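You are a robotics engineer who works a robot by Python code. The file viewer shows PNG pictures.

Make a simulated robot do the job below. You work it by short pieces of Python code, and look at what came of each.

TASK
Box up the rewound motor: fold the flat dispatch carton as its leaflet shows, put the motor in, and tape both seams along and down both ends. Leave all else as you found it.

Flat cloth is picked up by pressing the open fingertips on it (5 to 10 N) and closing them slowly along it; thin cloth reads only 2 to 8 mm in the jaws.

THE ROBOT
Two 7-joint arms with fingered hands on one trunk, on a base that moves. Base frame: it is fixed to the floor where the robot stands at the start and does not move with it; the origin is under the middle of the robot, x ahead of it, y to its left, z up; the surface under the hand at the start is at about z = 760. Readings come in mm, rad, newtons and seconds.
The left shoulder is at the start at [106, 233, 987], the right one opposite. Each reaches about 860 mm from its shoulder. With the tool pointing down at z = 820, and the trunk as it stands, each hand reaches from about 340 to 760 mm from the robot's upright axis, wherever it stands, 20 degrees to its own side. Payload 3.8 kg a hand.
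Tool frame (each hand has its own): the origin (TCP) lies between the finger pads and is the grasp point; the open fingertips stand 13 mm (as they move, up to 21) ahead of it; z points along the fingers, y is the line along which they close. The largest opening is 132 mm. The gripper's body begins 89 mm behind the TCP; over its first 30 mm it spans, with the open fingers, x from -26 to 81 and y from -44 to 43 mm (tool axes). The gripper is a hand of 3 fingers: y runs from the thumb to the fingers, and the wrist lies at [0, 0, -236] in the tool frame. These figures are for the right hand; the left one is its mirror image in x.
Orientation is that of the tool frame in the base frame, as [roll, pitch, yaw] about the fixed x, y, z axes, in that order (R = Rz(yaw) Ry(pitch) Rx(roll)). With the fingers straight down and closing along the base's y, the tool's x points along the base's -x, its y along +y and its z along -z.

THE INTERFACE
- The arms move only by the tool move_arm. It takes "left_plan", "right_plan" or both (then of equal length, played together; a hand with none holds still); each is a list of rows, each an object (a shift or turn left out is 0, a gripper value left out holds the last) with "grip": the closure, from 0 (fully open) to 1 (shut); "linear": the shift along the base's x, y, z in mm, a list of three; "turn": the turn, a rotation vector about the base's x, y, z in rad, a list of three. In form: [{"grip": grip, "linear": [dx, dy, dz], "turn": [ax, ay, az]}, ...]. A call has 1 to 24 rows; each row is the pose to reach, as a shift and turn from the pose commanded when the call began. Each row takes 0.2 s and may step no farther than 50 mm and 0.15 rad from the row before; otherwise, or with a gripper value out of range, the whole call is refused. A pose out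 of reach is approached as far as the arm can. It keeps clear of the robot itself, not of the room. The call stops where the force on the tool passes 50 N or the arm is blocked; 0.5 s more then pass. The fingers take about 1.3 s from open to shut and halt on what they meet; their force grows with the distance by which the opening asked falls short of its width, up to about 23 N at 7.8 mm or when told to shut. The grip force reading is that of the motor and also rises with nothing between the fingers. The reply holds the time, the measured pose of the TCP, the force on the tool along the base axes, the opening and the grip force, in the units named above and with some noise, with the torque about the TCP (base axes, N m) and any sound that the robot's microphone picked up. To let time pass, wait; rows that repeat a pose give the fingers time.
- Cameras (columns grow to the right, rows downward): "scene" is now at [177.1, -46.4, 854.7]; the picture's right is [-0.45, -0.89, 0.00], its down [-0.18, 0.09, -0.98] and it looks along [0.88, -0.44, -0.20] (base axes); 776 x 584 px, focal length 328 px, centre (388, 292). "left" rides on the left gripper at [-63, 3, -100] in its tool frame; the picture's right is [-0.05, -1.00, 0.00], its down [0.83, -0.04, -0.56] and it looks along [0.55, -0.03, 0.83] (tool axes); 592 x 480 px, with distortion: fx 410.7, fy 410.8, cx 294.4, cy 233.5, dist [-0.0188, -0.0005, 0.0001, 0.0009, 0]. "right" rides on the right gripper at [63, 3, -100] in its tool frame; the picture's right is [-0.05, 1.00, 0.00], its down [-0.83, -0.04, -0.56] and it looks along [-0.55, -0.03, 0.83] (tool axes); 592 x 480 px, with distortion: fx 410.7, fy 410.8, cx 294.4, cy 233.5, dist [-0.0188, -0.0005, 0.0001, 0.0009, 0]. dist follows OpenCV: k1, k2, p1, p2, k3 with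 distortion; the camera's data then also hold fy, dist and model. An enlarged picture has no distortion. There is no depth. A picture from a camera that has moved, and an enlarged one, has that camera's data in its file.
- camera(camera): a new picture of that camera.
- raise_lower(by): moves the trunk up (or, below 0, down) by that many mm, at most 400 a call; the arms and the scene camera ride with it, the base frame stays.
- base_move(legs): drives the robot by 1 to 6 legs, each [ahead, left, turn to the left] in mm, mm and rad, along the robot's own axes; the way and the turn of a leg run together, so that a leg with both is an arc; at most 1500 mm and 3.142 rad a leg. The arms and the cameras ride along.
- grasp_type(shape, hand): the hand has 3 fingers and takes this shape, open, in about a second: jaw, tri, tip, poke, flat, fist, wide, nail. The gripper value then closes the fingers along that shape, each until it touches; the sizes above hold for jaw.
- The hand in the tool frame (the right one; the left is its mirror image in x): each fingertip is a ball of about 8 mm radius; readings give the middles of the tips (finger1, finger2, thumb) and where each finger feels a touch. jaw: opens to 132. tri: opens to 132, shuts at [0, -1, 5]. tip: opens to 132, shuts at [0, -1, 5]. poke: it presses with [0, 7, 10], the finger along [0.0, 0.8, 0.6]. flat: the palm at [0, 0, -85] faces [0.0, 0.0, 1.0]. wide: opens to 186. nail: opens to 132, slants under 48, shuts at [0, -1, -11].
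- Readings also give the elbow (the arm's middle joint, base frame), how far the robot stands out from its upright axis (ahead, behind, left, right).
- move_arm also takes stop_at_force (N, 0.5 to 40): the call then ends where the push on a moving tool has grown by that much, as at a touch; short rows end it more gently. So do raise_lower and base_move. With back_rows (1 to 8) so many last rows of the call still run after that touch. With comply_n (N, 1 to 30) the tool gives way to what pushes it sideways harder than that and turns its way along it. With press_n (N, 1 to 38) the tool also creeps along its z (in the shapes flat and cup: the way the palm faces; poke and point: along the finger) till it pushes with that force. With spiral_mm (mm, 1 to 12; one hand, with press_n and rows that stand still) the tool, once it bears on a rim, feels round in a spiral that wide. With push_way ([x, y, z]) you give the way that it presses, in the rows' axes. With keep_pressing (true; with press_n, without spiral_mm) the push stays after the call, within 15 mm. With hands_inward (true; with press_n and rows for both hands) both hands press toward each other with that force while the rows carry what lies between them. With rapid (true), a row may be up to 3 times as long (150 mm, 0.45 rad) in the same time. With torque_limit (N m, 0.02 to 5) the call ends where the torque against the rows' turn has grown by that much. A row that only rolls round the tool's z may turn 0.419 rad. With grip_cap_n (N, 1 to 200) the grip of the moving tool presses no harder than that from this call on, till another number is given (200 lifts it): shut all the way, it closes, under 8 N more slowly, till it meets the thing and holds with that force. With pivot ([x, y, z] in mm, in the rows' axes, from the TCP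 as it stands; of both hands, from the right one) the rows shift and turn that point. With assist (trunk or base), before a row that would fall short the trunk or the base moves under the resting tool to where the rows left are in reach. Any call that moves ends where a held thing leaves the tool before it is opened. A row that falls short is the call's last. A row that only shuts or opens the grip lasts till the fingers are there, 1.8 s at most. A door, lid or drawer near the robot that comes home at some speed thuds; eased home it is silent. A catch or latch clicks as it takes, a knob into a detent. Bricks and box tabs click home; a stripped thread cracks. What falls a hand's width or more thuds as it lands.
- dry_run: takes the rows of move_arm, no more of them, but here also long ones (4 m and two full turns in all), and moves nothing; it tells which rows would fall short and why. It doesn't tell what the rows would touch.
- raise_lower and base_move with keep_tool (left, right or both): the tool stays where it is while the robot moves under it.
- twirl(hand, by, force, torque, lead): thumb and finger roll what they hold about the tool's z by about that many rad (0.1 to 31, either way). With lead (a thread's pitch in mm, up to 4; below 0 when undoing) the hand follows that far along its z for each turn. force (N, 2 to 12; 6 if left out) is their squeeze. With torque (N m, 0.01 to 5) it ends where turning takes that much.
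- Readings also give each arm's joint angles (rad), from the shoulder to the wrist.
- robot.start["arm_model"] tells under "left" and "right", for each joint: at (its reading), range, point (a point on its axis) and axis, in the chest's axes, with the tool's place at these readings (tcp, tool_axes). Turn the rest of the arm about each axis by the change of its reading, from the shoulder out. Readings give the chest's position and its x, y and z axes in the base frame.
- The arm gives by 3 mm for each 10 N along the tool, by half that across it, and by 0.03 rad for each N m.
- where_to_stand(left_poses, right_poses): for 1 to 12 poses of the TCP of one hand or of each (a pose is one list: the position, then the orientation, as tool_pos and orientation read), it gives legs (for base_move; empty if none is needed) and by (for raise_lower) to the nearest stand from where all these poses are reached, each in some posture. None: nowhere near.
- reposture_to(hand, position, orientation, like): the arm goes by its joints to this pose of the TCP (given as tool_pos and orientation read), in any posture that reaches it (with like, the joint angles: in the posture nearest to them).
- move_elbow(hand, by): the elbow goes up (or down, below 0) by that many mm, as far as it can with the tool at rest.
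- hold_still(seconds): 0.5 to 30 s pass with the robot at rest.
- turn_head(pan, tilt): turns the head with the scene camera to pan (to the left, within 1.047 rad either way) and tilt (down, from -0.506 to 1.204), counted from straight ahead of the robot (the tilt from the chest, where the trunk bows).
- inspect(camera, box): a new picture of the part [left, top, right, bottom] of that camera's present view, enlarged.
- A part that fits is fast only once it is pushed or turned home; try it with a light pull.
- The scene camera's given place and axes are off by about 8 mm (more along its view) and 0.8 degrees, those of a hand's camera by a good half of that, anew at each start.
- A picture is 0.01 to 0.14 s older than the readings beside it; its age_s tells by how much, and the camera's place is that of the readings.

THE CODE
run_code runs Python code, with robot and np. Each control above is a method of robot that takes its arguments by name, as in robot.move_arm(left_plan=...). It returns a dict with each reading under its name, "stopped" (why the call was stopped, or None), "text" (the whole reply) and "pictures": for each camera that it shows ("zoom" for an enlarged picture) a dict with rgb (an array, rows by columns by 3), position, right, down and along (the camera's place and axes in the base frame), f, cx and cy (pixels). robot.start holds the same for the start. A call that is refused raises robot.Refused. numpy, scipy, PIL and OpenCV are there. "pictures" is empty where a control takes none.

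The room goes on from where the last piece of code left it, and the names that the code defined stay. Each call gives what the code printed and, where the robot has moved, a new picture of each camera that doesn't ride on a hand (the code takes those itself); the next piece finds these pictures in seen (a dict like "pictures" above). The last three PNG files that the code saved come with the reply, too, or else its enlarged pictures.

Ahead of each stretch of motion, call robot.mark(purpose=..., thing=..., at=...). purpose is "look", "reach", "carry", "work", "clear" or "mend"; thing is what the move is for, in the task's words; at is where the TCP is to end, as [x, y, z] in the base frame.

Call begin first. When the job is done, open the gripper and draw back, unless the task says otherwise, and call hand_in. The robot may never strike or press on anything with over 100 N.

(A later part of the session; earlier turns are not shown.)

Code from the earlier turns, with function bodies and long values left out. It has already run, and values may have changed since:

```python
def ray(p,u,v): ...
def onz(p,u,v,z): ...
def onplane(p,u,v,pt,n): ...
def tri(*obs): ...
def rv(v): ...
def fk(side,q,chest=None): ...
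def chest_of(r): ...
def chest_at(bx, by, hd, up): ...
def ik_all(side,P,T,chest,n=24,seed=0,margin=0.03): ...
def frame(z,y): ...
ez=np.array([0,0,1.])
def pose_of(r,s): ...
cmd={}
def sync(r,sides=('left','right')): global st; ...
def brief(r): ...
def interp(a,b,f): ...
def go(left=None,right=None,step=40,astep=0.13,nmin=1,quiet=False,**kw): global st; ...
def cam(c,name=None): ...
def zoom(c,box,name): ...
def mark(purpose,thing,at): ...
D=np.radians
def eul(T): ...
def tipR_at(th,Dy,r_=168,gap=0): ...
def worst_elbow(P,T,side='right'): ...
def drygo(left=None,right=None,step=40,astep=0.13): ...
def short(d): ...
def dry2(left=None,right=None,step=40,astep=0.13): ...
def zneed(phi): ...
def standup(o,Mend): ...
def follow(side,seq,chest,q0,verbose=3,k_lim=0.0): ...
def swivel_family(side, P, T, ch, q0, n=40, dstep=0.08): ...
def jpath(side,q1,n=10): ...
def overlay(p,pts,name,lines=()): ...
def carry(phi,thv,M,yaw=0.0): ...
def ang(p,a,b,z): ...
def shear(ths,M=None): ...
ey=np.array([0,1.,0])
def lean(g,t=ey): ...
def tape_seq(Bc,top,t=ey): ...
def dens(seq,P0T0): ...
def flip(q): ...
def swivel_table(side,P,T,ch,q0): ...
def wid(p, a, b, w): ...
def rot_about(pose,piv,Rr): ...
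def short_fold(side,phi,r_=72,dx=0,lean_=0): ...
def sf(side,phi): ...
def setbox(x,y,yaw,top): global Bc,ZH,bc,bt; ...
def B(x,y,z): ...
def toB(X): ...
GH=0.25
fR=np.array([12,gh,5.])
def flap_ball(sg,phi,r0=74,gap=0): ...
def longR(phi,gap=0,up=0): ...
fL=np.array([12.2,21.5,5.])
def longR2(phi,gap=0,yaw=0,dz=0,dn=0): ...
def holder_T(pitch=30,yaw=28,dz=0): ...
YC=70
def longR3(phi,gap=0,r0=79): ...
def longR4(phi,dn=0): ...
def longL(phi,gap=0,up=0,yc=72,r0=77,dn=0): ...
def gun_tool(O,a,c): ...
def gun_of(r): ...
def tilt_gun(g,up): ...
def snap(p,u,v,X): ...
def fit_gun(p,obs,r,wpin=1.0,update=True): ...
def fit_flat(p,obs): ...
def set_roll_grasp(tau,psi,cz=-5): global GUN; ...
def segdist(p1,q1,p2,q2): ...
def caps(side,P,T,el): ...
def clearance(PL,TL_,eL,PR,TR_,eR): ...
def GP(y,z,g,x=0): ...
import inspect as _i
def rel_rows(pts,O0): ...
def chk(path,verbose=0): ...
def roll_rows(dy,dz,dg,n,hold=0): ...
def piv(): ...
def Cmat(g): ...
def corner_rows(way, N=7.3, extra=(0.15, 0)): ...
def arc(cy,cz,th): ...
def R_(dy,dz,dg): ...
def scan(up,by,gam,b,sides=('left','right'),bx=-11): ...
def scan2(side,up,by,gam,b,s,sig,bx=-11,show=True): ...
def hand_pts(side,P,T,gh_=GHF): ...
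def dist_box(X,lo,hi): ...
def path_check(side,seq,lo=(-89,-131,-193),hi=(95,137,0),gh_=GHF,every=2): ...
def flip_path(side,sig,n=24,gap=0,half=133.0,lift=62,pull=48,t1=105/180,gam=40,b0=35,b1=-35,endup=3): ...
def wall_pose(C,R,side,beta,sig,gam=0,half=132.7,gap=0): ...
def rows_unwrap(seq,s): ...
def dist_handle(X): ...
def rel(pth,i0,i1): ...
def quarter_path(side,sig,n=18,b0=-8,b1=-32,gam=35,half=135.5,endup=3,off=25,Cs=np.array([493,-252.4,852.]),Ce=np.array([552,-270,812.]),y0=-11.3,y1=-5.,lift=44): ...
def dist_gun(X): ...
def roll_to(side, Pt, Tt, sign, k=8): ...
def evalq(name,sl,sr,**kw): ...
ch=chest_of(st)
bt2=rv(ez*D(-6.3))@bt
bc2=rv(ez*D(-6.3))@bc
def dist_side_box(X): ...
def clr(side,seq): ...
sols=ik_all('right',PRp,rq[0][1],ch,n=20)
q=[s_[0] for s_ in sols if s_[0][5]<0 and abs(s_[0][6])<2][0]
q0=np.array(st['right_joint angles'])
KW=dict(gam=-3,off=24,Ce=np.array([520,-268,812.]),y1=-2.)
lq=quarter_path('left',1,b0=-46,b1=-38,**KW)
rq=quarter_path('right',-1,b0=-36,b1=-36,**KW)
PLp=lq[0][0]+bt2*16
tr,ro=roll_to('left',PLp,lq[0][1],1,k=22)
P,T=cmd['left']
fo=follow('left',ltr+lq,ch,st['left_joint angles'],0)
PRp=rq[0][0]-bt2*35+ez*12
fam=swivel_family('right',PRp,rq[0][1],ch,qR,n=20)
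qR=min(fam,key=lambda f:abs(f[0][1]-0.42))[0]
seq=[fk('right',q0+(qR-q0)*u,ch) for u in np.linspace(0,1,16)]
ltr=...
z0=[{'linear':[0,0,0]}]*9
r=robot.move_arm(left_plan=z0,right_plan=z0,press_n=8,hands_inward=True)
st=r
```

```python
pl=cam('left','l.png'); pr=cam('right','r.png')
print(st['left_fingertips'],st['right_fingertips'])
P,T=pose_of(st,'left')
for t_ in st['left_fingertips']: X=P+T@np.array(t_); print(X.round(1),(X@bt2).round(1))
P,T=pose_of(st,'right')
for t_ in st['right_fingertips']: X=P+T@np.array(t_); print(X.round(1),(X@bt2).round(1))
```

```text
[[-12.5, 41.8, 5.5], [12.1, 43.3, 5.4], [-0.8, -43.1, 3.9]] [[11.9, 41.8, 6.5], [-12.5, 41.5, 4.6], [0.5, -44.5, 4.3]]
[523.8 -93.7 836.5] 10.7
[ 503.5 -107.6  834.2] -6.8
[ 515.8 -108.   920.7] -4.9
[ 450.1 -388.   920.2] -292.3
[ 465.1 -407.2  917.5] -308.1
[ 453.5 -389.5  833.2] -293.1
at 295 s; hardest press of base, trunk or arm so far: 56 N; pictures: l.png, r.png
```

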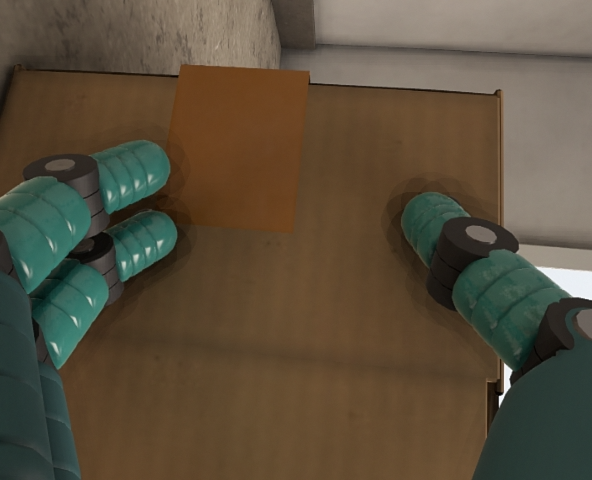

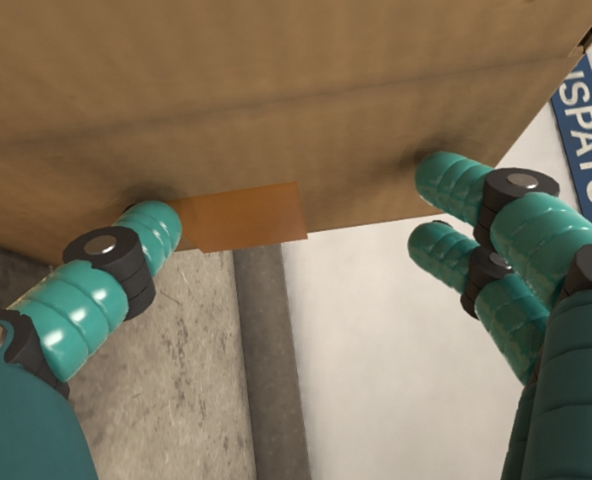

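```python
mark('carry','carton, turned over',lq[-1][0])
r=robot.move_arm(left_plan=rel(lq,0,13),right_plan=rel(rq,0,13)); st=r; brief(r)
print(toB(r['left_tool_pos'])-toB(lq[13][0]),toB(r['right_tool_pos'])-toB(rq[13][0]))
```

```text
t 297.7 stopped: None
  left [543.0, -112.8, 882.8] [-2.576, -0.787, -2.17] F [1.8, 8.2, -0.4] M [0.01, -0.03, 0.05] w 68.9 gf 0.0 
      q [1.215, 1.016, -1.295, 1.293, -0.658, 0.843, -0.367] el [260.7, 192.3, 1122.0]
  right [516.5, -415.2, 882.1] [2.519, -0.873, 1.9] F [-0.2, -8.1, -0.5] M [-0.04, -0.03, 0.03] w 68.5 gf 0.0 
      q [0.572, 0.834, -0.372, 1.623, 1.653, -0.951, 0.225] el [157.1, -706.3, 985.8]
  * left_touch [None, [16.7, 43.5, 14.0], [5.6, -49.4, 12.3]]
  * right_touch [[16.0, 44.8, 14.3], None, [5.1, -48.8, 12.9]]
  * left joints allow a turn about the tool's z of [2.793, -4.189]
  * right joints allow a turn about the tool's z of [2.793, -3.142]
  * hardest press of base, trunk or arm so far 56 N
  * stops so far 2
[ 0.3   2.07 -0.23] [-1.18 -0.05 -0.2 ]
at 298 s; hardest press of base, trunk or arm so far: 56 N; pictures: scene
```

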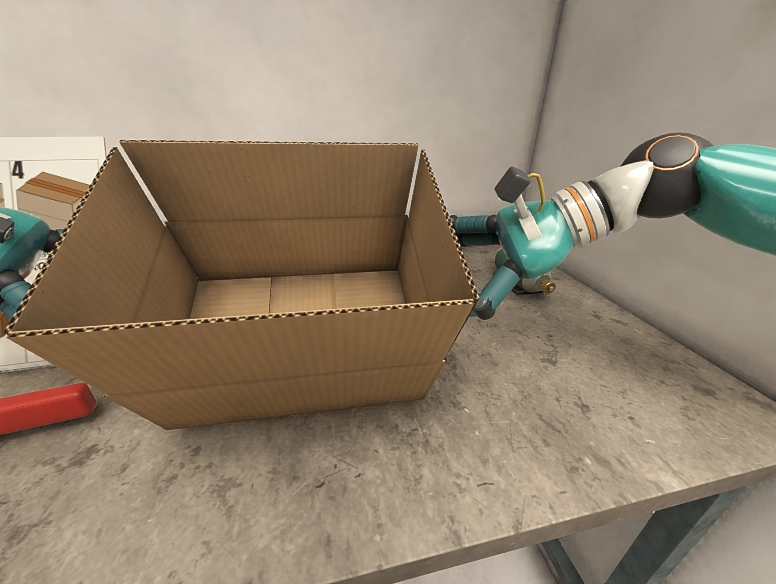

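```python
def tail(pth):
    rows=rel(pth,13,18); last=rows[-1]; prev=rows[-2]
    mid={'linear':[0.4*a+0.6*b for a,b in zip(prev['linear'],last['linear'])],'turn':[0.25*a+0.75*b for a,b in zip(prev['turn'],last['turn'])]}
    dn=lambda k:{'linear':[last['linear'][0],last['linear'][1],last['linear'][2]-k],'turn':last['turn']}
    return rows[:-1]+[mid,dn(-2),dn(1),dn(3),dn(3)]
r=robot.move_arm(left_plan=tail(lq),right_plan=tail(rq)); st=r; brief(r)
print(toB(r['left_tool_pos'])-toB(lq[18][0]),toB(r['right_tool_pos'])-toB(rq[18][0]))
```

```text
t 300.0 stopped: None
  left [549.6, -117.3, 822.5] [3.062, -0.91, -1.629] F [1.0, 7.1, 0.0] M [0.02, 0.07, -0.02] w 69.0 gf 0.0 
      q [1.267, 0.675, -1.381, 0.654, -0.572, 1.281, -0.229] el [305.5, 98.8, 1080.9]
  right [538.6, -418.9, 822.3] [-3.059, -0.931, 1.384] F [-0.6, -7.3, 1.5] M [0.03, 0.04, 0.19] w 67.1 gf 0.2 
      q [0.827, 0.695, -0.483, 1.065, 1.801, -1.286, 0.208] el [228.9, -655.1, 996.5]
  * left_touch [None, [15.9, 43.4, 14.9], [5.3, -48.9, 13.4]]
  * right_touch [[16.3, 43.3, 15.1], None, [4.9, -47.3, 13.9]]
  * left joints allow a turn about the tool's z of [2.793, -3.491]
  * right joints allow a turn about the tool's z of [2.793, -3.142]
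  * hardest press of base, trunk or arm so far 56 N
  * stops so far 2
[-0.63  0.85 -3.23] [-0.08  0.52 -3.09]
at 300 s; hardest press of base, trunk or arm so far: 56 N; pictures: scene
```

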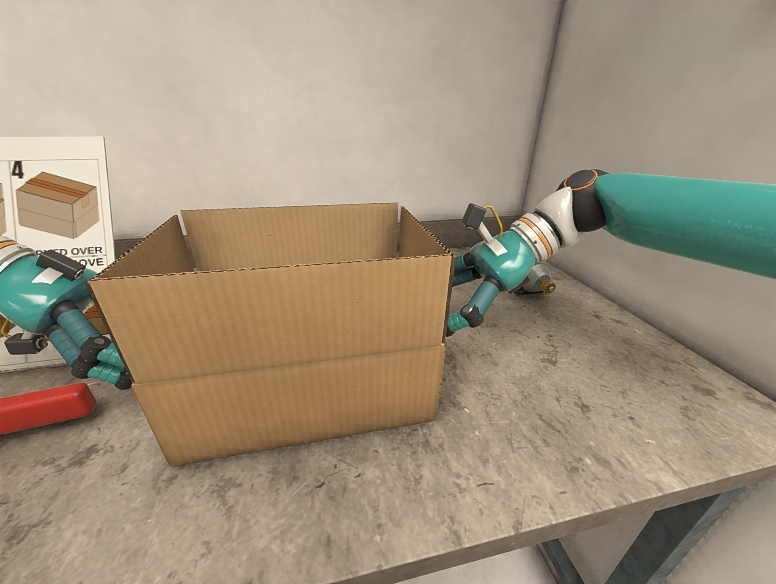

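```python
p=cam('scene'); zs=zoom('scene',[70,180,470,480],'z1.png')
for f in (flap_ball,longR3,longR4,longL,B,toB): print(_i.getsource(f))
print(fR,GH,YC)
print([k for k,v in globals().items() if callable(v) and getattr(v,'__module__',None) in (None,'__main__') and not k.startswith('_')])
```

```text
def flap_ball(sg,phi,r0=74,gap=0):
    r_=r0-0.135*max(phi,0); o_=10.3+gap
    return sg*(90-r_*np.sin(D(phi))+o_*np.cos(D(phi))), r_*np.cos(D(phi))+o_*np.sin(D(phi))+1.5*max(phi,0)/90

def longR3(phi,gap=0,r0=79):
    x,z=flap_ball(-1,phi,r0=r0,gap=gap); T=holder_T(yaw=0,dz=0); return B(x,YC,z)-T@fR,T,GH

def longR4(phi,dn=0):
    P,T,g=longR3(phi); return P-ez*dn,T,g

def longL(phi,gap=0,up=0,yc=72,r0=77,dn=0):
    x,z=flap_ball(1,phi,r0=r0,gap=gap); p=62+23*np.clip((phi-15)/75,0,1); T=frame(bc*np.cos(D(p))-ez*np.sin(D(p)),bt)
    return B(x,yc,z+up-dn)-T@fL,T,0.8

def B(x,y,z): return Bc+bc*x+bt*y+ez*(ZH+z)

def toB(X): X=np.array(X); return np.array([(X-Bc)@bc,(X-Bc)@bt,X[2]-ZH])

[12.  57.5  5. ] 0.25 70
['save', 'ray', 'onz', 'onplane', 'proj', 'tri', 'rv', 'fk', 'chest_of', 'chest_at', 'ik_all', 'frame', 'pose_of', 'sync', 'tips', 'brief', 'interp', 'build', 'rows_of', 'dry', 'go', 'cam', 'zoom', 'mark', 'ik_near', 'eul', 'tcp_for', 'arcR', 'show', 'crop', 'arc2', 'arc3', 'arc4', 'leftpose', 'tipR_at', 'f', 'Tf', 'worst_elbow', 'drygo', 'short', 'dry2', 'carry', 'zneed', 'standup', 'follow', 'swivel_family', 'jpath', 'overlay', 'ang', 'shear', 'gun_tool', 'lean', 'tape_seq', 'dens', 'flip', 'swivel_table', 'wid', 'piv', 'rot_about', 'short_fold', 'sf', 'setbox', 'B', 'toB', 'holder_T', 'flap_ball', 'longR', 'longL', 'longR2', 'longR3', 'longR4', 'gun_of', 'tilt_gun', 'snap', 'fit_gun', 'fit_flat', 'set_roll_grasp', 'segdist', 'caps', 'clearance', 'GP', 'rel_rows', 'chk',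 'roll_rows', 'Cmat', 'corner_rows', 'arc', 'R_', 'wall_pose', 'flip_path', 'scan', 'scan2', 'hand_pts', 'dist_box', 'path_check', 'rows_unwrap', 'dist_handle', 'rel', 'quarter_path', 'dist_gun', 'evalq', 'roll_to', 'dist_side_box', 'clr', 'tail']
at 300 s; hardest press of base, trunk or arm so far: 56 N; pictures: z1.png
```

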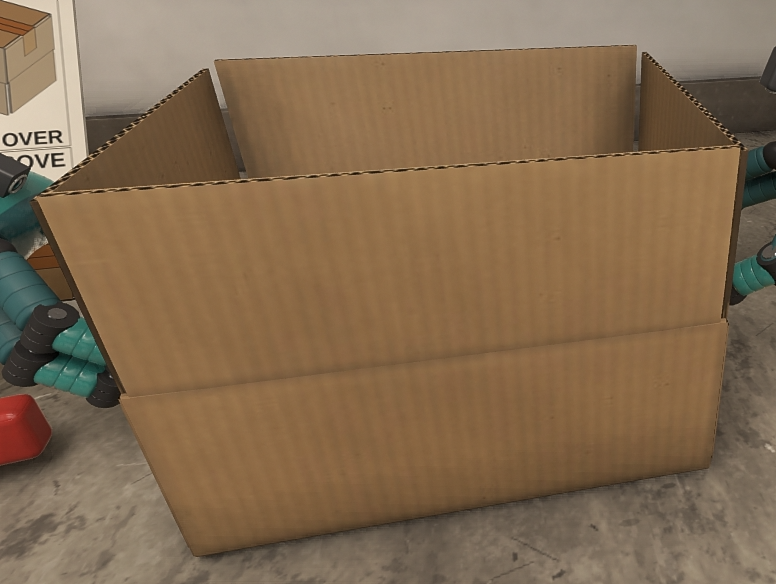

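```python
print(fL)
a1,a2=onz(zs,193,556,760),onz(zs,709,468,760); print(a1,a2,np.degrees(np.arctan2(-(a1-a2)[0],(a1-a2)[1])),np.linalg.norm(a1-a2))
n_=np.cross(a1-a2,ez); n_/=np.linalg.norm(n_)
for nm,uv in [('creaseL',(121,398)),('creaseR',(727,320)),('tipL',(37,197)),('tipR',(740,148))]: print(nm,onplane(zs,*uv,a1,n_).round(1))
for nm,uv in [('far tipL',(216,60)),('far tipR',(636,45)),('short L far',(206,69)),('short R far',(644,53))]: print(nm,onplane(zs,*uv,a1+n_*184,n_).round(1))
```

```text
[12.2 21.5  5. ]
[ 435.74 -123.74  760.  ] [ 421.37 -388.8   760.  ] -3.102198883502492 265.44424330573474
creaseL [ 435.6 -126.9  864. ]
creaseR [ 421.3 -390.4  863.9]
tipL [ 435.3 -131.8  956.7]
tipR [ 421.4 -388.2  954. ]
far tipL [ 619.1 -140.6  956.8]
far tipR [ 605.3 -395.9  953.5]
short L far [ 619.5 -133.8  951.8]
short R far [ 605.  -401.5  947.9]
at 300 s; hardest press of base, trunk or arm so far: 56 N; pictures: none, as the robot has not moved
```

```python
sync(st); setbox(520.4,-261.2,-3.1,868)
PL,TL=cmd['left']; PR,TR=cmd['right']
def tiltT(side,tilt):
    inw=-bt if side=='left' else bt; sig=-1 if side=='left' else 1
    return frame(inw*np.cos(D(tilt))-ez*np.sin(D(tilt)),sig*bc)
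print(TL.round(2),tiltT('left',50).round(2),TR.round(2),tiltT('right',50).round(2),sep='\n')
Tm=frame([np.sin(D(20)),0,-np.cos(D(20))],ey)
lp=[(PL+bt*22+ez*4,TL,None),(PL+bt*38+ez*100,interp((PL,TL),(PL,tiltT('left',50)),0.5)[1],0.65),(np.array([560,-90,1025.]),tiltT('left',50),0.65)]
rp=[(PR-bt*22+ez*4,TR,None),(np.array([565,-490,900.]),interp((PR,TR),(PR,Tm),0.35)[1],0.3),(np.array([635,-655,985.]),Tm,0.25)]
ch=chest_of(st)
path_check('right',dens(rp,cmd['right']),lo=(-92,-133,-108),hi=(92,133,88),every=3)
path_check('left',dens(lp,cmd['left']),lo=(-92,-133,-108),hi=(92,133,88),every=3)
fr=follow('right',dens(rp,cmd['right']),ch,st['right_joint angles'],3)
ch2=chest_at(-11,-248,0,110)
fr2=follow('right',dens([(np.array([635,-655,895.]),Tm,None),(np.array([680,-682,795.]),Tm,None)],(np.array([635,-655,895.]),Tm)),ch2,fr[-1][0],1)
print(short(dry2(left=lp,right=rp)))
```

```text
[[-0.04 -0.99 -0.13]
 [-0.61  0.12 -0.78]
 [ 0.79  0.05 -0.61]]
[[-0.04 -1.   -0.03]
 [-0.76  0.05 -0.64]
 [ 0.64 -0.   -0.77]]
[[ 0.11  0.99  0.07]
 [ 0.59 -0.12  0.8 ]
 [ 0.8  -0.05 -0.59]]
[[ 0.04  1.    0.03]
 [ 0.76 -0.05  0.64]
 [ 0.64 -0.   -0.77]]
0 [ 537. -441.  826.] box (29, 'f1') table (44, 'f2') xmax (604, 'k1', -460, 848)
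3 [ 551. -465.  863.] box (41, 'f1') table (87, 'th') xmax (620, 'k2', -484, 880)
6 [ 565. -490.  900.] box (54, 'f1') table (119, 'th') xmax (632, 'k2', -490, 928)
9 [ 584. -535.  923.] box (89, 'k1') table (140, 'th') xmax (643, 'k2', -516, 958)
12 [ 603. -580.  946.] box (124, 'k1') table (165, 'th') xmax (649, 'k2', -544, 983)
15 [ 622. -625.  970.] box (165, 'k1') table (193, 'th') xmax (653, 'dbox', -641, 1090)
17 [ 635. -655.  985.] box (195, 'k1') table (208, 'f1') xmax (656, 'f2', -613, 984)
0 [551. -95. 826.] box (18, 'f1') table (48, 'f2') xmax (635, 'wrist', 89, 971)
3 [552. -79. 922.] box (32, 'f1') table (143, 'f2') xmax (626, 'wrist', 90, 1086)
6 [ 560.  -90. 1025.] box (66, 'f2') table (245, 'f2') xmax (628, 'kt', -77, 1044)
    right 0 [ 0.83  0.72 -0.47  1.04  1.82 -1.32  0.17] [ 226. -661. 1003.] 
    right 3 [ 0.98  0.77 -0.54  0.99  1.74 -1.46 -0.04] [ 256. -660. 1045.] 
    right 6 [ 1.12  0.81 -0.61  0.98  1.64 -1.56 -0.25] [ 276. -657. 1084.] 
    right 9 [ 1.23  0.85 -0.68  0.93  1.52 -1.61 -0.56] [ 287. -657. 1116.] 
    right 12 [ 1.28  0.91 -0.74  0.96  1.41 -1.58 -0.85] [ 285. -667. 1139.] 
    right 15 [ 1.29  0.99 -0.77  1.03  1.32 -1.5  -1.13] [ 274. -685. 1153.] 
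    right 17 [ 1.28  1.05 -0.78  1.09  1.26 -1.42 -1.32] [ 263. -700. 1159.] 
    right 0 [ 1.35  1.21 -0.69  1.3   1.28 -1.45 -1.24] [ 269. -725. 1061.] 
    right 1 [ 1.34  1.15 -0.71  1.19  1.25 -1.38 -1.3 ] [ 277. -715. 1047.] 
    right 2 [ 1.33  1.09 -0.73  1.06  1.23 -1.31 -1.37] [ 287. -702. 1033.] 
    right 3 [ 1.35  1.01 -0.74  0.89  1.22 -1.24 -1.47] [ 300. -683. 1021.] 
every row is in reach
at 300 s; hardest press of base, trunk or arm so far: 56 N; pictures: scene
```

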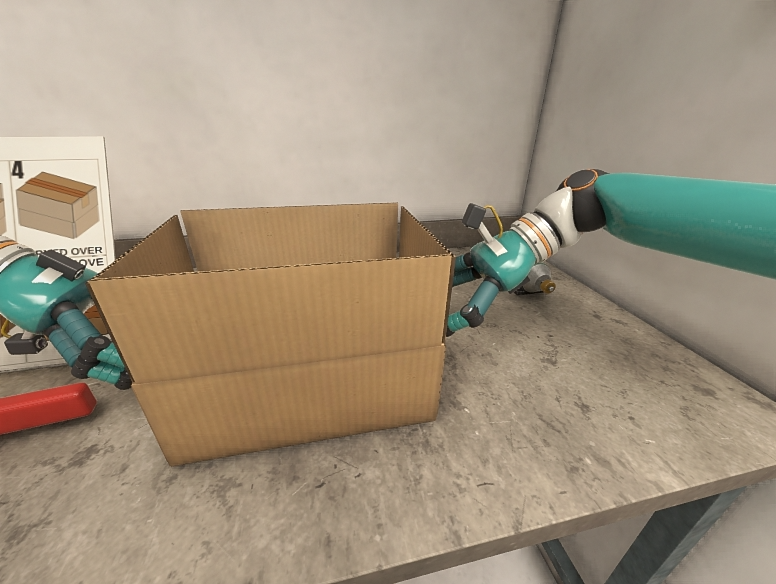

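```python
for tl in (20,15):
  Tm=frame([np.sin(D(tl)),0,-np.cos(D(tl))],ey)
  for up,P in ((110,[680,-682,795.]),(110,[665,-670,885.]),(200,[665,-670,975.])):
    c2=chest_at(-11,-248,0,up); print(tl,up,P)
    for q,e in swivel_family('right',np.array(P),Tm,c2,fr2[-1][0])[::3]:
        if q[5]>-2.0 and q[1]<1.1: print('    ',q,e.round())
print('now'); 
for q,e in swivel_family('right',PR,TR,ch,st['right_joint angles'])[::3]: print('    ',q,e.round())
```

```text
20 110 [680, -682, 795.0]
     [ 2.02  0.46  2.51  0.89 -1.83 -0.92 -2.47] [ 377. -512. 1122.]
     [ 1.93  0.35  2.21  0.89 -1.52 -1.07 -2.49] [ 379. -494. 1090.]
     [ 1.81  0.29  1.89  0.89 -1.22 -1.22 -2.45] [ 376. -486. 1053.]
     [ 1.67  0.26  1.57  0.9  -0.94 -1.37 -2.37] [ 369. -491. 1016.]
     [ 1.53  0.29  1.25  0.89 -0.65 -1.48 -2.26] [ 358. -508.  984.]
     [ 1.41  0.35  0.94  0.89 -0.35 -1.55 -2.12] [ 346. -534.  960.]
     [ 1.32  0.45  0.64  0.89 -0.05 -1.58 -1.97] [ 332. -567.  948.]
     [ 1.25  0.58  0.34  0.88  0.26 -1.57 -1.82] [ 320. -601.  947.]
     [ 1.23  0.72  0.03  0.88  0.57 -1.5  -1.68] [ 310. -633.  959.]
     [ 1.25  0.85 -0.29  0.88  0.86 -1.41 -1.57] [ 303. -660.  982.]
     [ 1.31  0.98 -0.63  0.89  1.14 -1.28 -1.49] [ 300. -679. 1011.]
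     [ 1.42  1.06 -0.98  0.89  1.39 -1.15 -1.44] [ 301. -688. 1042.]
     [ 1.86  1.09 -2.03  0.89  2.16 -0.79 -1.53] [ 321. -666. 1125.]
     [ 1.98  1.02 -2.34  0.89  2.48 -0.71 -1.65] [ 331. -647. 1144.]
20 110 [665, -670, 885.0]
     [ 2.26  0.45  2.51  1.08 -1.96 -0.96 -2.48] [ 364. -490. 1199.]
     [ 2.15  0.33  2.23  1.08 -1.66 -1.13 -2.53] [ 373. -466. 1161.]
     [ 2.01  0.25  1.93  1.09 -1.37 -1.32 -2.52] [ 377. -454. 1117.]
     [ 1.85  0.21  1.62  1.09 -1.1  -1.49 -2.46] [ 377. -458. 1070.]
     [ 1.69  0.23  1.32  1.09 -0.82 -1.64 -2.35] [ 371. -476. 1028.]
     [ 1.55  0.29  1.03  1.08 -0.53 -1.76 -2.21] [ 362. -505.  994.]
     [ 1.43  0.4   0.75  1.08 -0.22 -1.82 -2.04] [ 350. -541.  973.]
     [ 1.35  0.53  0.48  1.07  0.09 -1.83 -1.87] [ 336. -581.  966.]
     [ 1.29  0.68  0.21  1.07  0.41 -1.79 -1.69] [ 322. -622.  972.]
     [ 1.28  0.84 -0.07  1.07  0.72 -1.69 -1.55] [ 309. -658.  991.]
     [ 1.32  0.99 -0.38  1.07  1.   -1.56 -1.43] [ 298. -686. 1022.]
20 200 [665, -670, 975.0]
     [ 1.94  0.42  2.47  0.81 -1.94 -1.05 -2.33] [ 339. -509. 1255.]
     [ 1.85  0.33  2.16  0.81 -1.62 -1.19 -2.36] [ 344. -495. 1227.]
     [ 1.74  0.28  1.85  0.82 -1.31 -1.33 -2.34] [ 346. -490. 1194.]
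     [ 1.62  0.26  1.52  0.82 -1.01 -1.46 -2.29] [ 344. -496. 1160.]
     [ 1.49  0.29  1.21  0.82 -0.71 -1.57 -2.19] [ 339. -512. 1132.]
     [ 1.39  0.35  0.89  0.81 -0.4  -1.65 -2.07] [ 331. -537. 1110.]
     [ 1.3   0.45  0.59  0.81 -0.08 -1.68 -1.94] [ 322. -565. 1099.]
     [ 1.25  0.56  0.29  0.8   0.24 -1.67 -1.8 ] [ 312. -596. 1098.]
     [ 1.24  0.69 -0.02  0.8   0.56 -1.61 -1.67] [ 303. -624. 1108.]
     [ 1.26  0.81 -0.34  0.81  0.86 -1.52 -1.57] [ 294. -648. 1127.]
     [ 1.32  0.92 -0.68  0.81  1.15 -1.41 -1.5 ] [ 289. -664. 1152.]
     [ 1.43  1.   -1.03  0.82  1.42 -1.29 -1.46] [ 286. -672. 1181.]
     [ 1.56  1.04 -1.38  0.82  1.69 -1.17 -1.46] [ 285. -672. 1210.]
     [ 1.7   1.04 -1.74  0.82  1.95 -1.05 -1.49] [ 288. -664. 1236.]
     [ 1.82  1.01 -2.07  0.82  2.24 -0.95 -1.56] [ 292. -649. 1259.]
     [ 1.92  0.94 -2.39  0.81  2.56 -0.87 -1.67] [ 299. -630. 1277.]
15 110 [680, -682, 795.0]
     [ 1.95  0.48  2.45  0.7  -1.91 -1.05 -2.3 ] [ 376. -527. 1103.]
     [ 1.87  0.4   2.14  0.7  -1.58 -1.17 -2.33] [ 377. -515. 1079.]
     [ 1.77  0.36  1.82  0.71 -1.26 -1.29 -2.31] [ 374. -512. 1051.]
     [ 1.66  0.35  1.49  0.71 -0.95 -1.41 -2.25] [ 369. -518. 1023.]
     [ 1.55  0.38  1.17  0.71 -0.64 -1.5  -2.16] [ 361. -533. 1000.]
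     [ 1.46  0.44  0.85  0.7  -0.32 -1.56 -2.05] [ 352. -554.  985.]
     [ 1.39  0.53  0.54  0.7  -0.   -1.58 -1.93] [ 342. -578.  978.]
     [ 1.35  0.63  0.23  0.69  0.32 -1.56 -1.81] [ 334. -604.  980.]
     [ 1.34  0.74 -0.1   0.69  0.64 -1.5  -1.7 ] [ 327. -627.  991.]
     [ 1.37  0.85 -0.43  0.7   0.94 -1.42 -1.61] [ 323. -645. 1008.]
     [ 1.44  0.94 -0.77  0.7   1.23 -1.32 -1.56] [ 321. -658. 1031.]
     [ 1.54  1.   -1.13  0.71  1.51 -1.21 -1.53] [ 322. -663. 1055.]
     [ 1.66  1.03 -1.48  0.71  1.79 -1.1  -1.54] [ 326. -660. 1079.]
     [ 1.78  1.02 -1.83  0.71  2.07 -1.   -1.59] [ 332. -652. 1101.]
     [ 1.88  0.98 -2.16  0.7   2.38 -0.92 -1.66] [ 339. -638. 1118.]
     [ 1.96  0.91 -2.48  0.7   2.71 -0.86 -1.77] [ 346. -621. 1130.]
15 110 [665, -670, 885.0]
     [ 2.2   0.46  2.46  0.93 -2.02 -1.09 -2.35] [ 368. -499. 1181.]
     [ 2.1   0.36  2.17  0.93 -1.71 -1.24 -2.4 ] [ 375. -480. 1148.]
     [ 1.97  0.3   1.86  0.94 -1.41 -1.4  -2.4 ] [ 379. -473. 1110.]
     [ 1.83  0.28  1.55  0.94 -1.12 -1.56 -2.35] [ 378. -479. 1070.]
     [ 1.69  0.3   1.24  0.94 -0.82 -1.69 -2.26] [ 373. -497. 1036.]
     [ 1.57  0.37  0.95  0.93 -0.5  -1.79 -2.14] [ 365. -524. 1010.]
     [ 1.47  0.47  0.67  0.93 -0.18 -1.84 -1.99] [ 354. -556.  994.]
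     [ 1.41  0.59  0.39  0.92  0.15 -1.84 -1.83] [ 343. -590.  991.]
     [ 1.37  0.72  0.1   0.92  0.47 -1.79 -1.68] [ 332. -623.  999.]
     [ 1.38  0.86 -0.2   0.92  0.79 -1.7  -1.56] [ 321. -652. 1018.]
     [ 1.43  0.99 -0.52  0.92  1.08 -1.59 -1.47] [ 313. -674. 1045.]
     [ 1.54  1.09 -0.86  0.93  1.34 -1.45 -1.42] [ 308. -686. 1077.]
     [ 2.14  1.09 -2.28  0.93  2.34 -0.98 -1.56] [ 316. -652. 1191.]
15 200 [665, -670, 975.0]
     [ 1.88  0.5   2.53  0.57 -2.12 -1.17 -2.15] [ 338. -538. 1238.]
     [ 1.82  0.43  2.22  0.57 -1.78 -1.26 -2.19] [ 341. -528. 1221.]
     [ 1.74  0.38  1.89  0.58 -1.45 -1.36 -2.2 ] [ 343. -524. 1201.]
     [ 1.65  0.37  1.57  0.58 -1.13 -1.46 -2.17] [ 343. -527. 1180.]
     [ 1.56  0.39  1.24  0.58 -0.81 -1.55 -2.11] [ 340. -536. 1161.]
     [ 1.48  0.43  0.92  0.57 -0.48 -1.61 -2.03] [ 335. -551. 1147.]
     [ 1.42  0.5   0.6   0.57 -0.15 -1.64 -1.93] [ 330. -569. 1139.]
     [ 1.38  0.58  0.28  0.57  0.18 -1.64 -1.83] [ 324. -588. 1138.]
     [ 1.37  0.67 -0.04  0.57  0.51 -1.6  -1.74] [ 318. -606. 1143.]
     [ 1.39  0.76 -0.37  0.57  0.83 -1.54 -1.66] [ 313. -621. 1154.]
     [ 1.43  0.84 -0.71  0.57  1.15 -1.46 -1.61] [ 309. -632. 1170.]
     [ 1.51  0.89 -1.06  0.58  1.45 -1.37 -1.58] [ 307. -638. 1188.]
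     [ 1.6   0.92 -1.41  0.58  1.74 -1.28 -1.58] [ 307. -637. 1208.]
     [ 1.7   0.92 -1.76  0.58  2.04 -1.19 -1.61] [ 308. -632. 1226.]
     [ 1.79  0.89 -2.1   0.58  2.35 -1.12 -1.67] [ 311. -621. 1241.]
     [ 1.86  0.84 -2.43  0.57  2.68 -1.06 -1.76] [ 316. -607. 1252.]
now
     [ 1.01 -0.01  1.02  1.07  0.29 -1.98 -0.19] [ 261. -464.  971.]
     [ 0.89  0.09  0.71  1.06  0.62 -1.91 -0.03] [ 244. -499.  952.]
     [ 0.81  0.22  0.41  1.06  0.93 -1.79  0.1 ] [ 232. -539.  945.]
     [ 0.77  0.38  0.12  1.05  1.23 -1.63  0.18] [ 225. -581.  951.]
     [ 0.78  0.54 -0.18  1.05  1.52 -1.46  0.22] [ 224. -621.  970.]
     [ 0.83  0.69 -0.48  1.06  1.8  -1.29  0.2 ] [ 229. -652.  999.]
     [ 0.92  0.81 -0.8   1.06  2.09 -1.14  0.14] [ 239. -672. 1033.]
     [ 1.05  0.9  -1.11  1.07  2.37 -1.02  0.03] [ 252. -681. 1067.]
     [ 1.19  0.94 -1.42  1.07  2.67 -0.93 -0.1 ] [ 266. -679. 1100.]
at 300 s; hardest press of base, trunk or arm so far: 56 N; pictures: none, as the robot has not moved
```

```python
Tm=frame([np.sin(D(15)),0,-np.cos(D(15))],ey)
rp=[(PR-bt*22+ez*4,TR,None),(np.array([585,-490,890.]),interp((PR,TR),(PR,Tm),0.35)[1],0.3),(np.array([655,-665,985.]),Tm,0.25)]
fr=follow('right',dens(rp,cmd['right']),ch,st['right_joint angles'],4)
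d=dry2(left=lp,right=rp); print(short(d))
if 'every row' in d['text']:
    mark('clear','carton, let go',rp[0][0])
    r=go(left=lp[:1],right=rp[:1],step=10,quiet=True); sync(r); print(r['left_force'],r['right_force'])
    mark('reach','rewound motor',rp[-1][0])
    r=go(left=lp[1:],right=rp[1:],step=35)
    pr=cam('right','r.png')
```

```text
right 0 [ 0.83  0.72 -0.47  1.04  1.82 -1.32  0.17] [ 226. -661. 1003.] 
    right 4 [ 1.1   0.73 -0.58  0.8   1.7  -1.53 -0.2 ] [ 281. -638. 1066.] 
    right 8 [ 1.32  0.72 -0.7   0.59  1.55 -1.63 -0.64] [ 312. -613. 1124.] 
    right 12 [ 1.44  0.76 -0.8   0.54  1.41 -1.61 -1.07] [ 317. -614. 1160.] 
    right 16 [ 1.44  0.88 -0.86  0.68  1.31 -1.5  -1.42] [ 303. -645. 1175.] 
    right 17 [ 1.44  0.92 -0.87  0.72  1.29 -1.46 -1.51] [ 297. -655. 1178.] 
every row is in reach
[0.3, 0.0, 0.4] [0.3, -0.7, 0.4]
t 305.0 stopped: None
  left [560.5, -90.3, 1024.1] [3.128, -0.698, -1.619] F [-0.3, 0.1, 0.6] M [-0.01, 0.01, -0.03] w 46.3 gf 0.0 
      q [1.642, 1.026, -1.464, 1.131, -0.696, 1.255, 0.239] el [290.1, 162.6, 1231.2]
  right [653.5, -664.0, 984.2] [-3.138, 0.262, 3.141] F [0.2, -0.7, -0.2] M [0.02, -0.01, 0.03] w 96.3 gf 0.2 
      q [1.438, 0.92, -0.88, 0.728, 1.3, -1.452, -1.499] el [296.4, -654.9, 1179.6]
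  * left joints allow a turn about the tool's z of [3.316, -3.316]
  * right joints allow a turn about the tool's z of [4.538, -1.396]
  * hardest press of base, trunk or arm so far 56 N
  * stops so far 2
at 305 s; hardest press of base, trunk or arm so far: 56 N; pictures: scene, r.png
```

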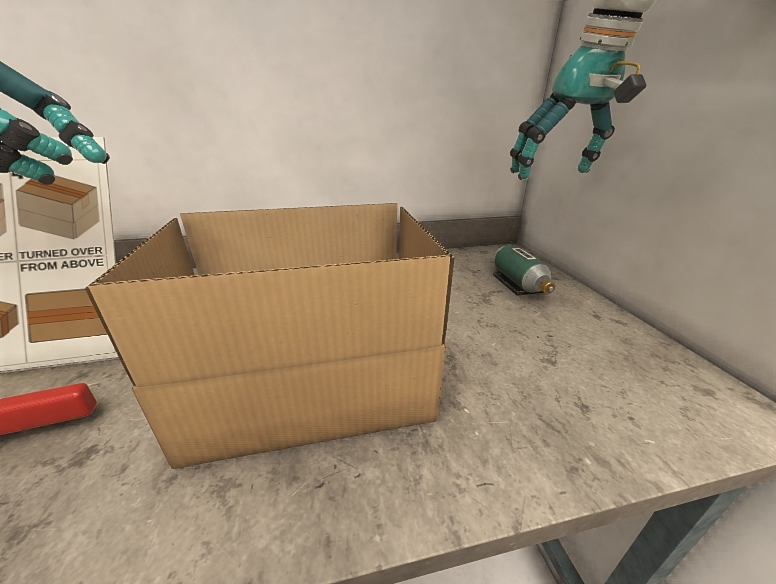

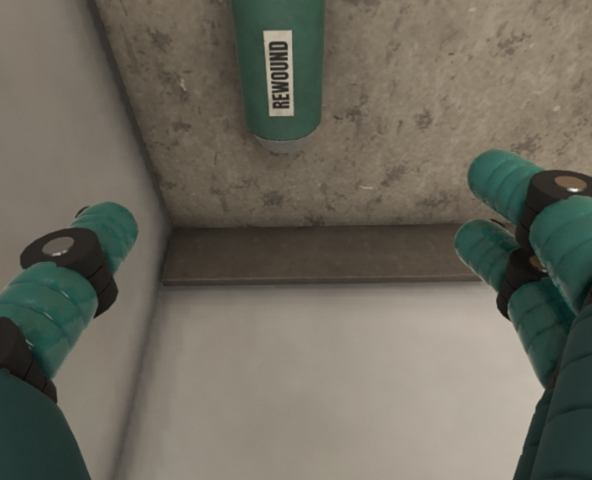

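```python
zm=zoom('scene',[485,232,575,305],'z1.png'); zr=zoom('right',[190,0,390,170],'z2.png'); zs=zoom('scene',[70,180,470,480],'z3.png')
```

```text
at 305 s; hardest press of base, trunk or arm so far: 56 N; pictures: z1.png, z2.png, z3.png
```

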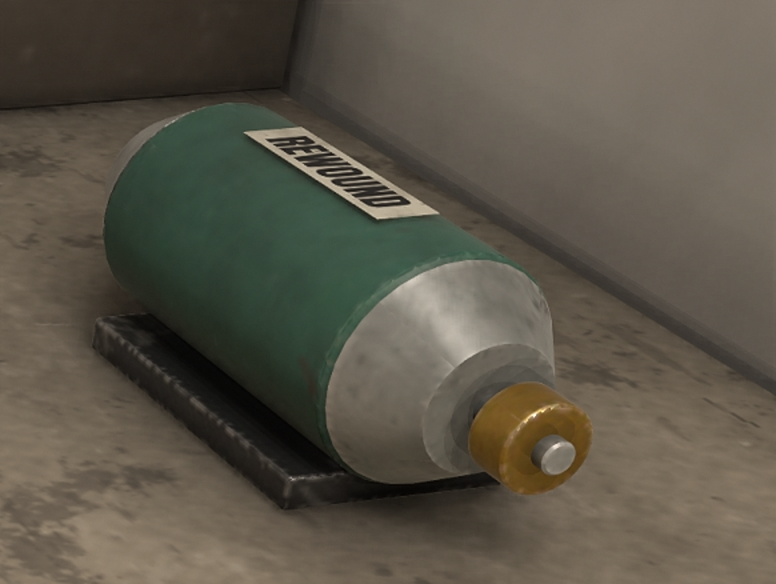

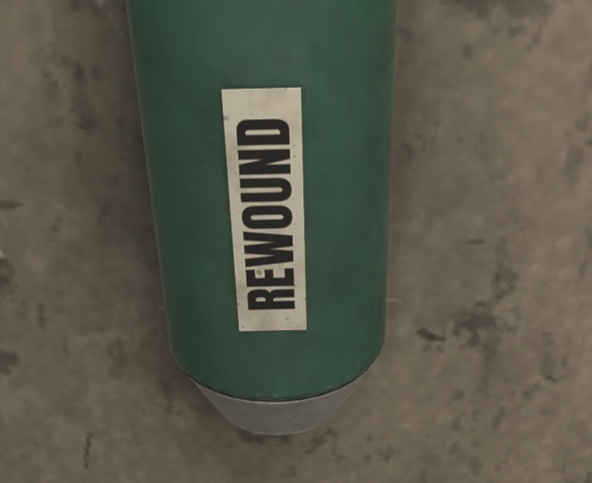

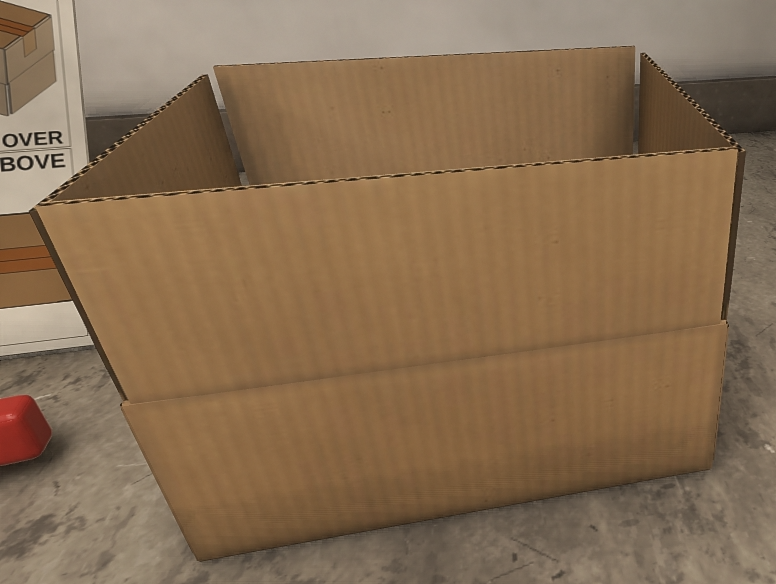

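```python
L=[tri((zm,244,132),(zr,306,330)),tri((zm,303,127),(zr,239,331)),tri((zm,379,219),(zr,301,87)),tri((zm,439,213),(zr,221,89))]
for X,e in L: print(X.round(1),e)
Lc=np.mean([x for x,e in L],axis=0); ax=(L[0][0]+L[1][0]-L[2][0]-L[3][0]); ax[2]=0; ax/=np.linalg.norm(ax); print('label centre',Lc,'axis',ax,np.degrees(np.arctan2(ax[1],ax[0])))
ay=np.cross(ez,ax)
# radius from silhouette
for u,v in [(140,130),(393,130),(163,300),(386,300)]:
    o,d=ray(zr,u,v); n=np.cross(d,ax); n/=np.linalg.norm(n); print('dist to axis at z', [round(float((np.r_[Lc[:2],zc]-o)@n),1) for zc in (790,793,796)])
for nm,uv in [('shaft tip',(558,457)),('pulley face',(548,450)),('cone front',(490,410)),('green front top',(470,258)),('green rear top',(228,103))]:
    X=onplane(zm,*uv,Lc,ay); print(nm,X.round(1),round((X-Lc)@ax,1))
for uv in [(93,347),(283,508)]: X=onz(zm,*uv,760); print('foot',X.round(),((X-Lc)@ax).round(),((X-Lc)@ay).round())
for uv in [(280,402),(280,435)]: print('rear',onz(zr,*uv,Lc[2]-1).round(1),onz(zr,*uv,Lc[2]-14).round(1))
a1,a2=onz(zs,199,561,760),onz(zs,709,469,760); yw=np.degrees(np.arctan2(-(a1-a2)[0],(a1-a2)[1])); print(a1,a2,yw)
```

```text
[ 727.2 -667.8  819.5] [0.9, 0.9]
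[ 726.7 -684.2  819.4] [0.9, 0.9]
[ 669.7 -665.7  819.8] [0.7, 0.7]
[ 669.7 -682.1  819.4] [0.3, 0.3]
label centre [ 698.32 -674.96  819.53] axis [ 1.   -0.04  0.  ] -2.0723384555950553
dist to axis at z [-29.7, -29.3, -28.9]
dist to axis at z [30.4, 30.1, 29.9]
dist to axis at z [-29.1, -28.7, -28.3]
dist to axis at z [30.3, 30.1, 29.9]
shaft tip [ 604.7 -671.6  790.5] -93.7
pulley face [ 608.  -671.7  790.5] -90.3
cone front [ 628.1 -672.4  790.1] -70.3
green front top [ 645.8 -673.1  819.1] -52.5
green rear top [ 746.5 -676.7  818.8] 48.2
foot [ 734. -641.  760.] 34.0 35.0
foot [ 646. -639.  760.] -53.0 34.0
rear [ 749.7 -675.1  818.5] [ 759.1 -675.8  805.5]
rear [ 760.3 -675.8  818.5] [ 770.2 -676.6  805.5]
[ 432.38 -127.23  760.  ] [ 420.93 -388.76  760.  ] -2.5071119075808665
at 305 s; hardest press of base, trunk or arm so far: 56 N; pictures: none, as the robot has not moved
```

```python
b0=np.array([np.cos(D(-2.5)),np.sin(D(-2.5)),0]); cen=(a1+a2)/2+92*b0; setbox(cen[0],cen[1],-2.5,868); print(cen)
Tm=frame(ax*np.sin(D(15))-ez*np.cos(D(15)),ay); Pm=np.array([696.3,-675.0,790.5])-Tm[:,2]*4
mark('reach','rewound motor',Pm)
r=robot.raise_lower(by=-90); sync(r); brief(r); print(r['chest position'],r['chest axes'])
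Tp=rv(ez*D(90-2.5+2.07))@Tm; Pp=B(0,10,0); Pp[2]=Pm[2]+8
carry_=[(Pm+np.array([-8,0,40]),Tm,None),(np.array([640,-600,940.]),interp((Pm,Tm),(Pm,Tp),0.3)[1],None),(np.array([570,-440,1015.]),interp((Pm,Tm),(Pm,Tp),0.8)[1],None),(B(0,-15,145),Tp,None),(B(0,8,80),Tp,None),(Pp+ez*12,Tp,None)]
print(short(dry2(right=[(Pm+ez*45-ax*8,Tm,None),(Pm,Tm,None)]+carry_)))
fr=follow('right',dens([(Pm+ez*45,Tm,None),(Pm,Tm,None)]+carry_,cmd['right']),chest_of(st),st['right_joint angles'],2)
pr=cam('right','r.png')
```

```text
[ 518.57 -262.01  760.  ]
t 306.6 stopped: None
  left [560.7, -88.8, 936.8] [-3.141, -0.695, -1.622] F [0.1, 0.1, 0.2] M [0.0, -0.01, -0.02] w 46.3 gf 0.0 
      q [1.66, 1.232, -1.012, 1.456, -0.981, 1.307, 0.504] el [308.5, 204.2, 1091.6]
  right [654.0, -665.4, 898.3] [-3.139, 0.264, -3.137] F [-0.4, 1.0, -0.8] M [0.01, 0.0, 0.03] w 96.3 gf 0.1 
      q [1.435, 1.082, -0.435, 1.152, 1.096, -1.676, -1.368] el [310.7, -698.1, 1030.4]
  * hardest press of base, trunk or arm so far 56 N
  * stops so far 2
[26.8, -250.9, 1084.9] [[0.9011, -0.002, -0.4335], [0.0023, 1.0, 0.0], [0.4335, -0.0009, 0.9012]]
every row is in reach
    right 0 [ 1.46  1.02 -0.47  1.    1.05 -1.6  -1.42] [ 323. -682. 1026.] 
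    right 2 [ 1.48  0.93 -0.5   0.79  1.01 -1.46 -1.5 ] [ 337. -658. 1014.] 
    right 4 [ 1.46  0.94 -0.5   0.83  1.01 -1.47 -1.48] [ 333. -663. 1011.] 
    right 6 [ 1.45  1.   -0.47  1.01  1.07 -1.58 -1.5 ] [ 324. -680. 1021.] 
    right 8 [ 1.47  1.05 -0.44  1.18  1.17 -1.71 -1.6 ] [ 319. -690. 1036.] 
    right 10 [ 1.52  1.07 -0.44  1.3   1.26 -1.8  -1.69] [ 321. -690. 1048.] 
    right 12 [ 1.56  1.05 -0.47  1.38  1.35 -1.85 -1.78] [ 328. -683. 1056.] 
    right 14 [ 1.63  1.03 -0.51  1.44  1.45 -1.88 -1.86] [ 338. -671. 1069.] 
    right 16 [ 1.72  0.99 -0.57  1.46  1.54 -1.91 -1.95] [ 349. -654. 1085.] 
    right 18 [ 1.76  0.89 -0.61  1.52  1.56 -1.91 -1.91] [ 366. -622. 1082.] 
    right 20 [ 1.81  0.76 -0.64  1.53  1.55 -1.9  -1.89] [ 382. -581. 1081.] 
    right 22 [ 1.77  0.64 -0.65  1.54  1.46 -1.89 -1.89] [ 388. -549. 1055.] 
    right 24 [ 1.63  0.57 -0.64  1.57  1.32 -1.85 -1.92] [ 380. -541. 1004.] 
    right 26 [ 1.49  0.53 -0.64  1.58  1.19 -1.79 -1.98] [ 364. -542.  958.] 
    right 27 [ 1.43  0.51 -0.66  1.57  1.14 -1.74 -2.02] [ 355. -542.  939.]
at 307 s; hardest press of base, trunk or arm so far: 56 N; pictures: scene, r.png
```

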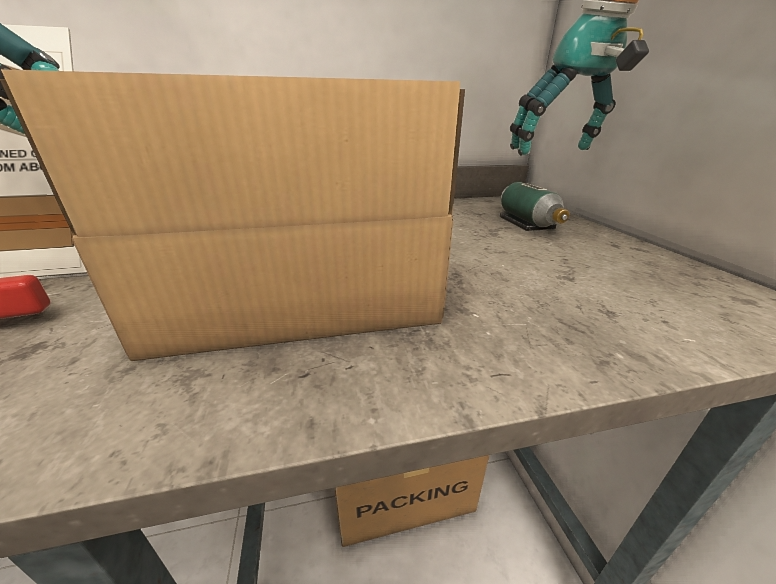

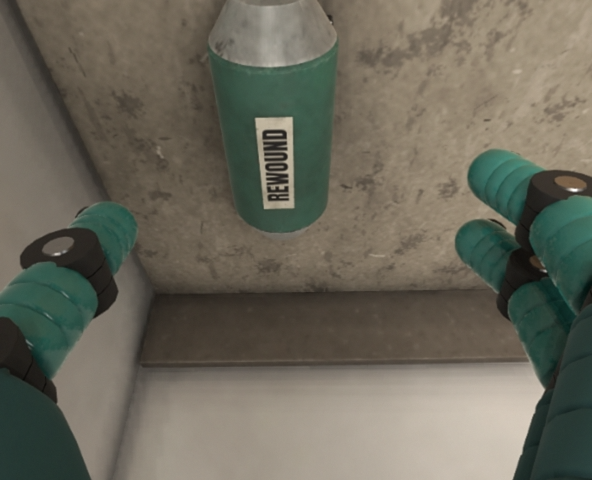

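```python
Lc2=np.mean([onz(pr,*uv,819.5) for uv in [(255,118),(292,117),(264,209),(295,208)]],axis=0); print(Lc2)
Pm=np.array([(Lc[0]+Lc2[0])/2-2.5,(Lc[1]+Lc2[1])/2,788.])-Tm[:,2]*4
mark('reach','rewound motor',Pm)
r=go(right=[(Pm+ez*45-ax*8,Tm,0.25),(Pm+ez*12-ax*2,Tm,0.3),(Pm,Tm,0.33)],step=22,quiet=True); print(r['right_force'],r['right_tool_pos'],r['stopped'])
r=robot.move_arm(right_plan=[{'grip':1.0}],grip_cap_n=200); st=r; brief(r)
pr=cam('right','r.png')
```

```text
[ 700.14 -674.36  819.5 ]
[-0.1, -0.6, 0.0] [696.6, -674.0, 790.0] None
t 310.6 stopped: None
  left [561.0, -89.8, 935.6] [3.138, -0.696, -1.62] F [0.6, -0.2, 0.5] M [0.03, 0.04, 0.01] w 46.3 gf 0.1 
      q [1.658, 1.23, -1.014, 1.456, -0.981, 1.304, 0.504] el [311.4, 208.5, 1088.3]
  right [696.4, -672.7, 789.3] [3.139, 0.263, 3.106] F [0.1, 0.5, 0.3] M [-0.06, -0.04, -0.03] w 48.1 gf 23.1 
      q [1.449, 0.899, -0.501, 0.77, 0.997, -1.415, -1.51] el [337.0, -654.5, 1001.6]
  * left_mean force [-0.16, -0.06, 0.02]
  * right_mean force [0.08, 0.14, 0.11]
  * right_touch [[11.6, 24.7, 2.1], [-12.1, 25.9, 4.2], [0.2, -27.8, 3.0]]
  * right joints allow a turn about the tool's z of [4.712, -1.571]
  * hardest press of base, trunk or arm so far 56 N
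  * stops so far 2
at 311 s; hardest press of base, trunk or arm so far: 56 N; pictures: scene, r.png
```

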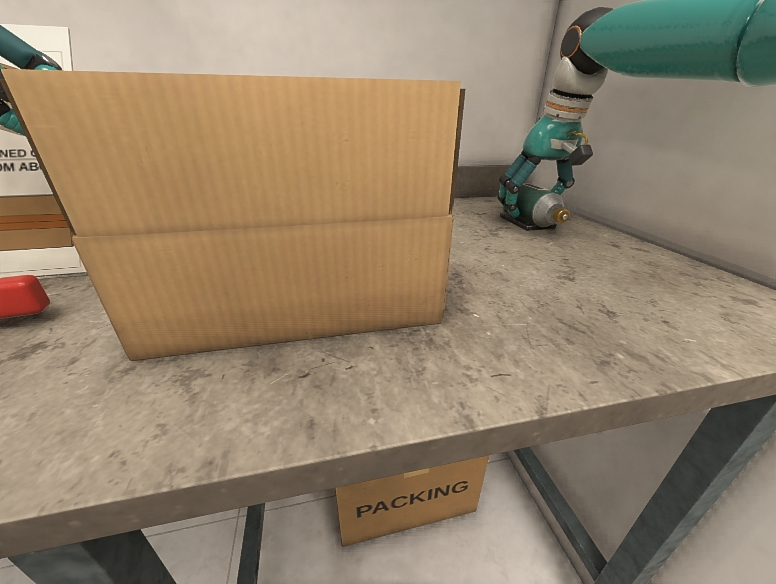

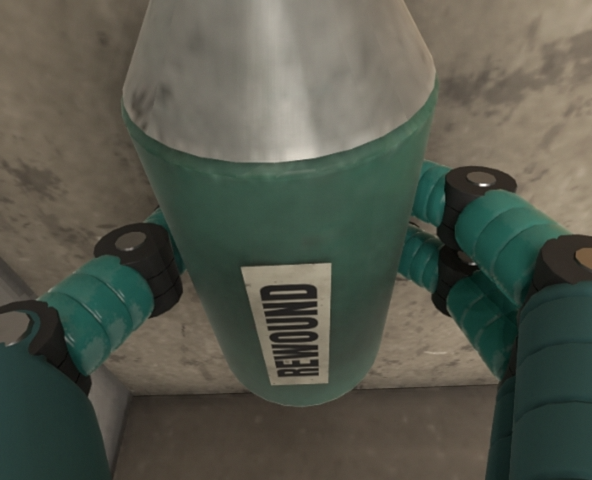

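```python
Pp=B(0,10,0); Pp[2]=Pm[2]+8
mark('carry','rewound motor, into the carton',Pp)
r=go(right=[(Pm+np.array([-2,0,12]),Tm,None),(Pm+np.array([-8,3,40]),Tm,None)],step=15); pr=cam('right','r.png')
```

```text
t 312.1 stopped: None
  left [561.4, -90.5, 934.6] [3.135, -0.695, -1.62] F [-0.7, -0.4, -0.3] M [0.01, 0.05, 0.0] w 46.3 gf 0.0 
      q [1.658, 1.23, -1.014, 1.457, -0.981, 1.304, 0.504] el [311.4, 208.5, 1088.3]
  right [688.3, -670.4, 828.2] [3.139, 0.263, 3.106] F [-1.5, -0.5, -11.2] M [0.01, -0.03, 0.0] w 47.3 gf 23.2 
      q [1.454, 0.955, -0.48, 0.895, 1.012, -1.513, -1.452] el [331.8, -669.3, 1012.5]
  * right_touch [[10.9, 26.6, 2.7], [-11.9, 27.7, 4.4], [0.3, -27.9, 3.2]]
  * right joints allow a turn about the tool's z of [5.061, -1.571]
  * hardest press of base, trunk or arm so far 56 N
  * stops so far 2
at 312 s; hardest press of base, trunk or arm so far: 56 N; pictures: scene, r.png
```

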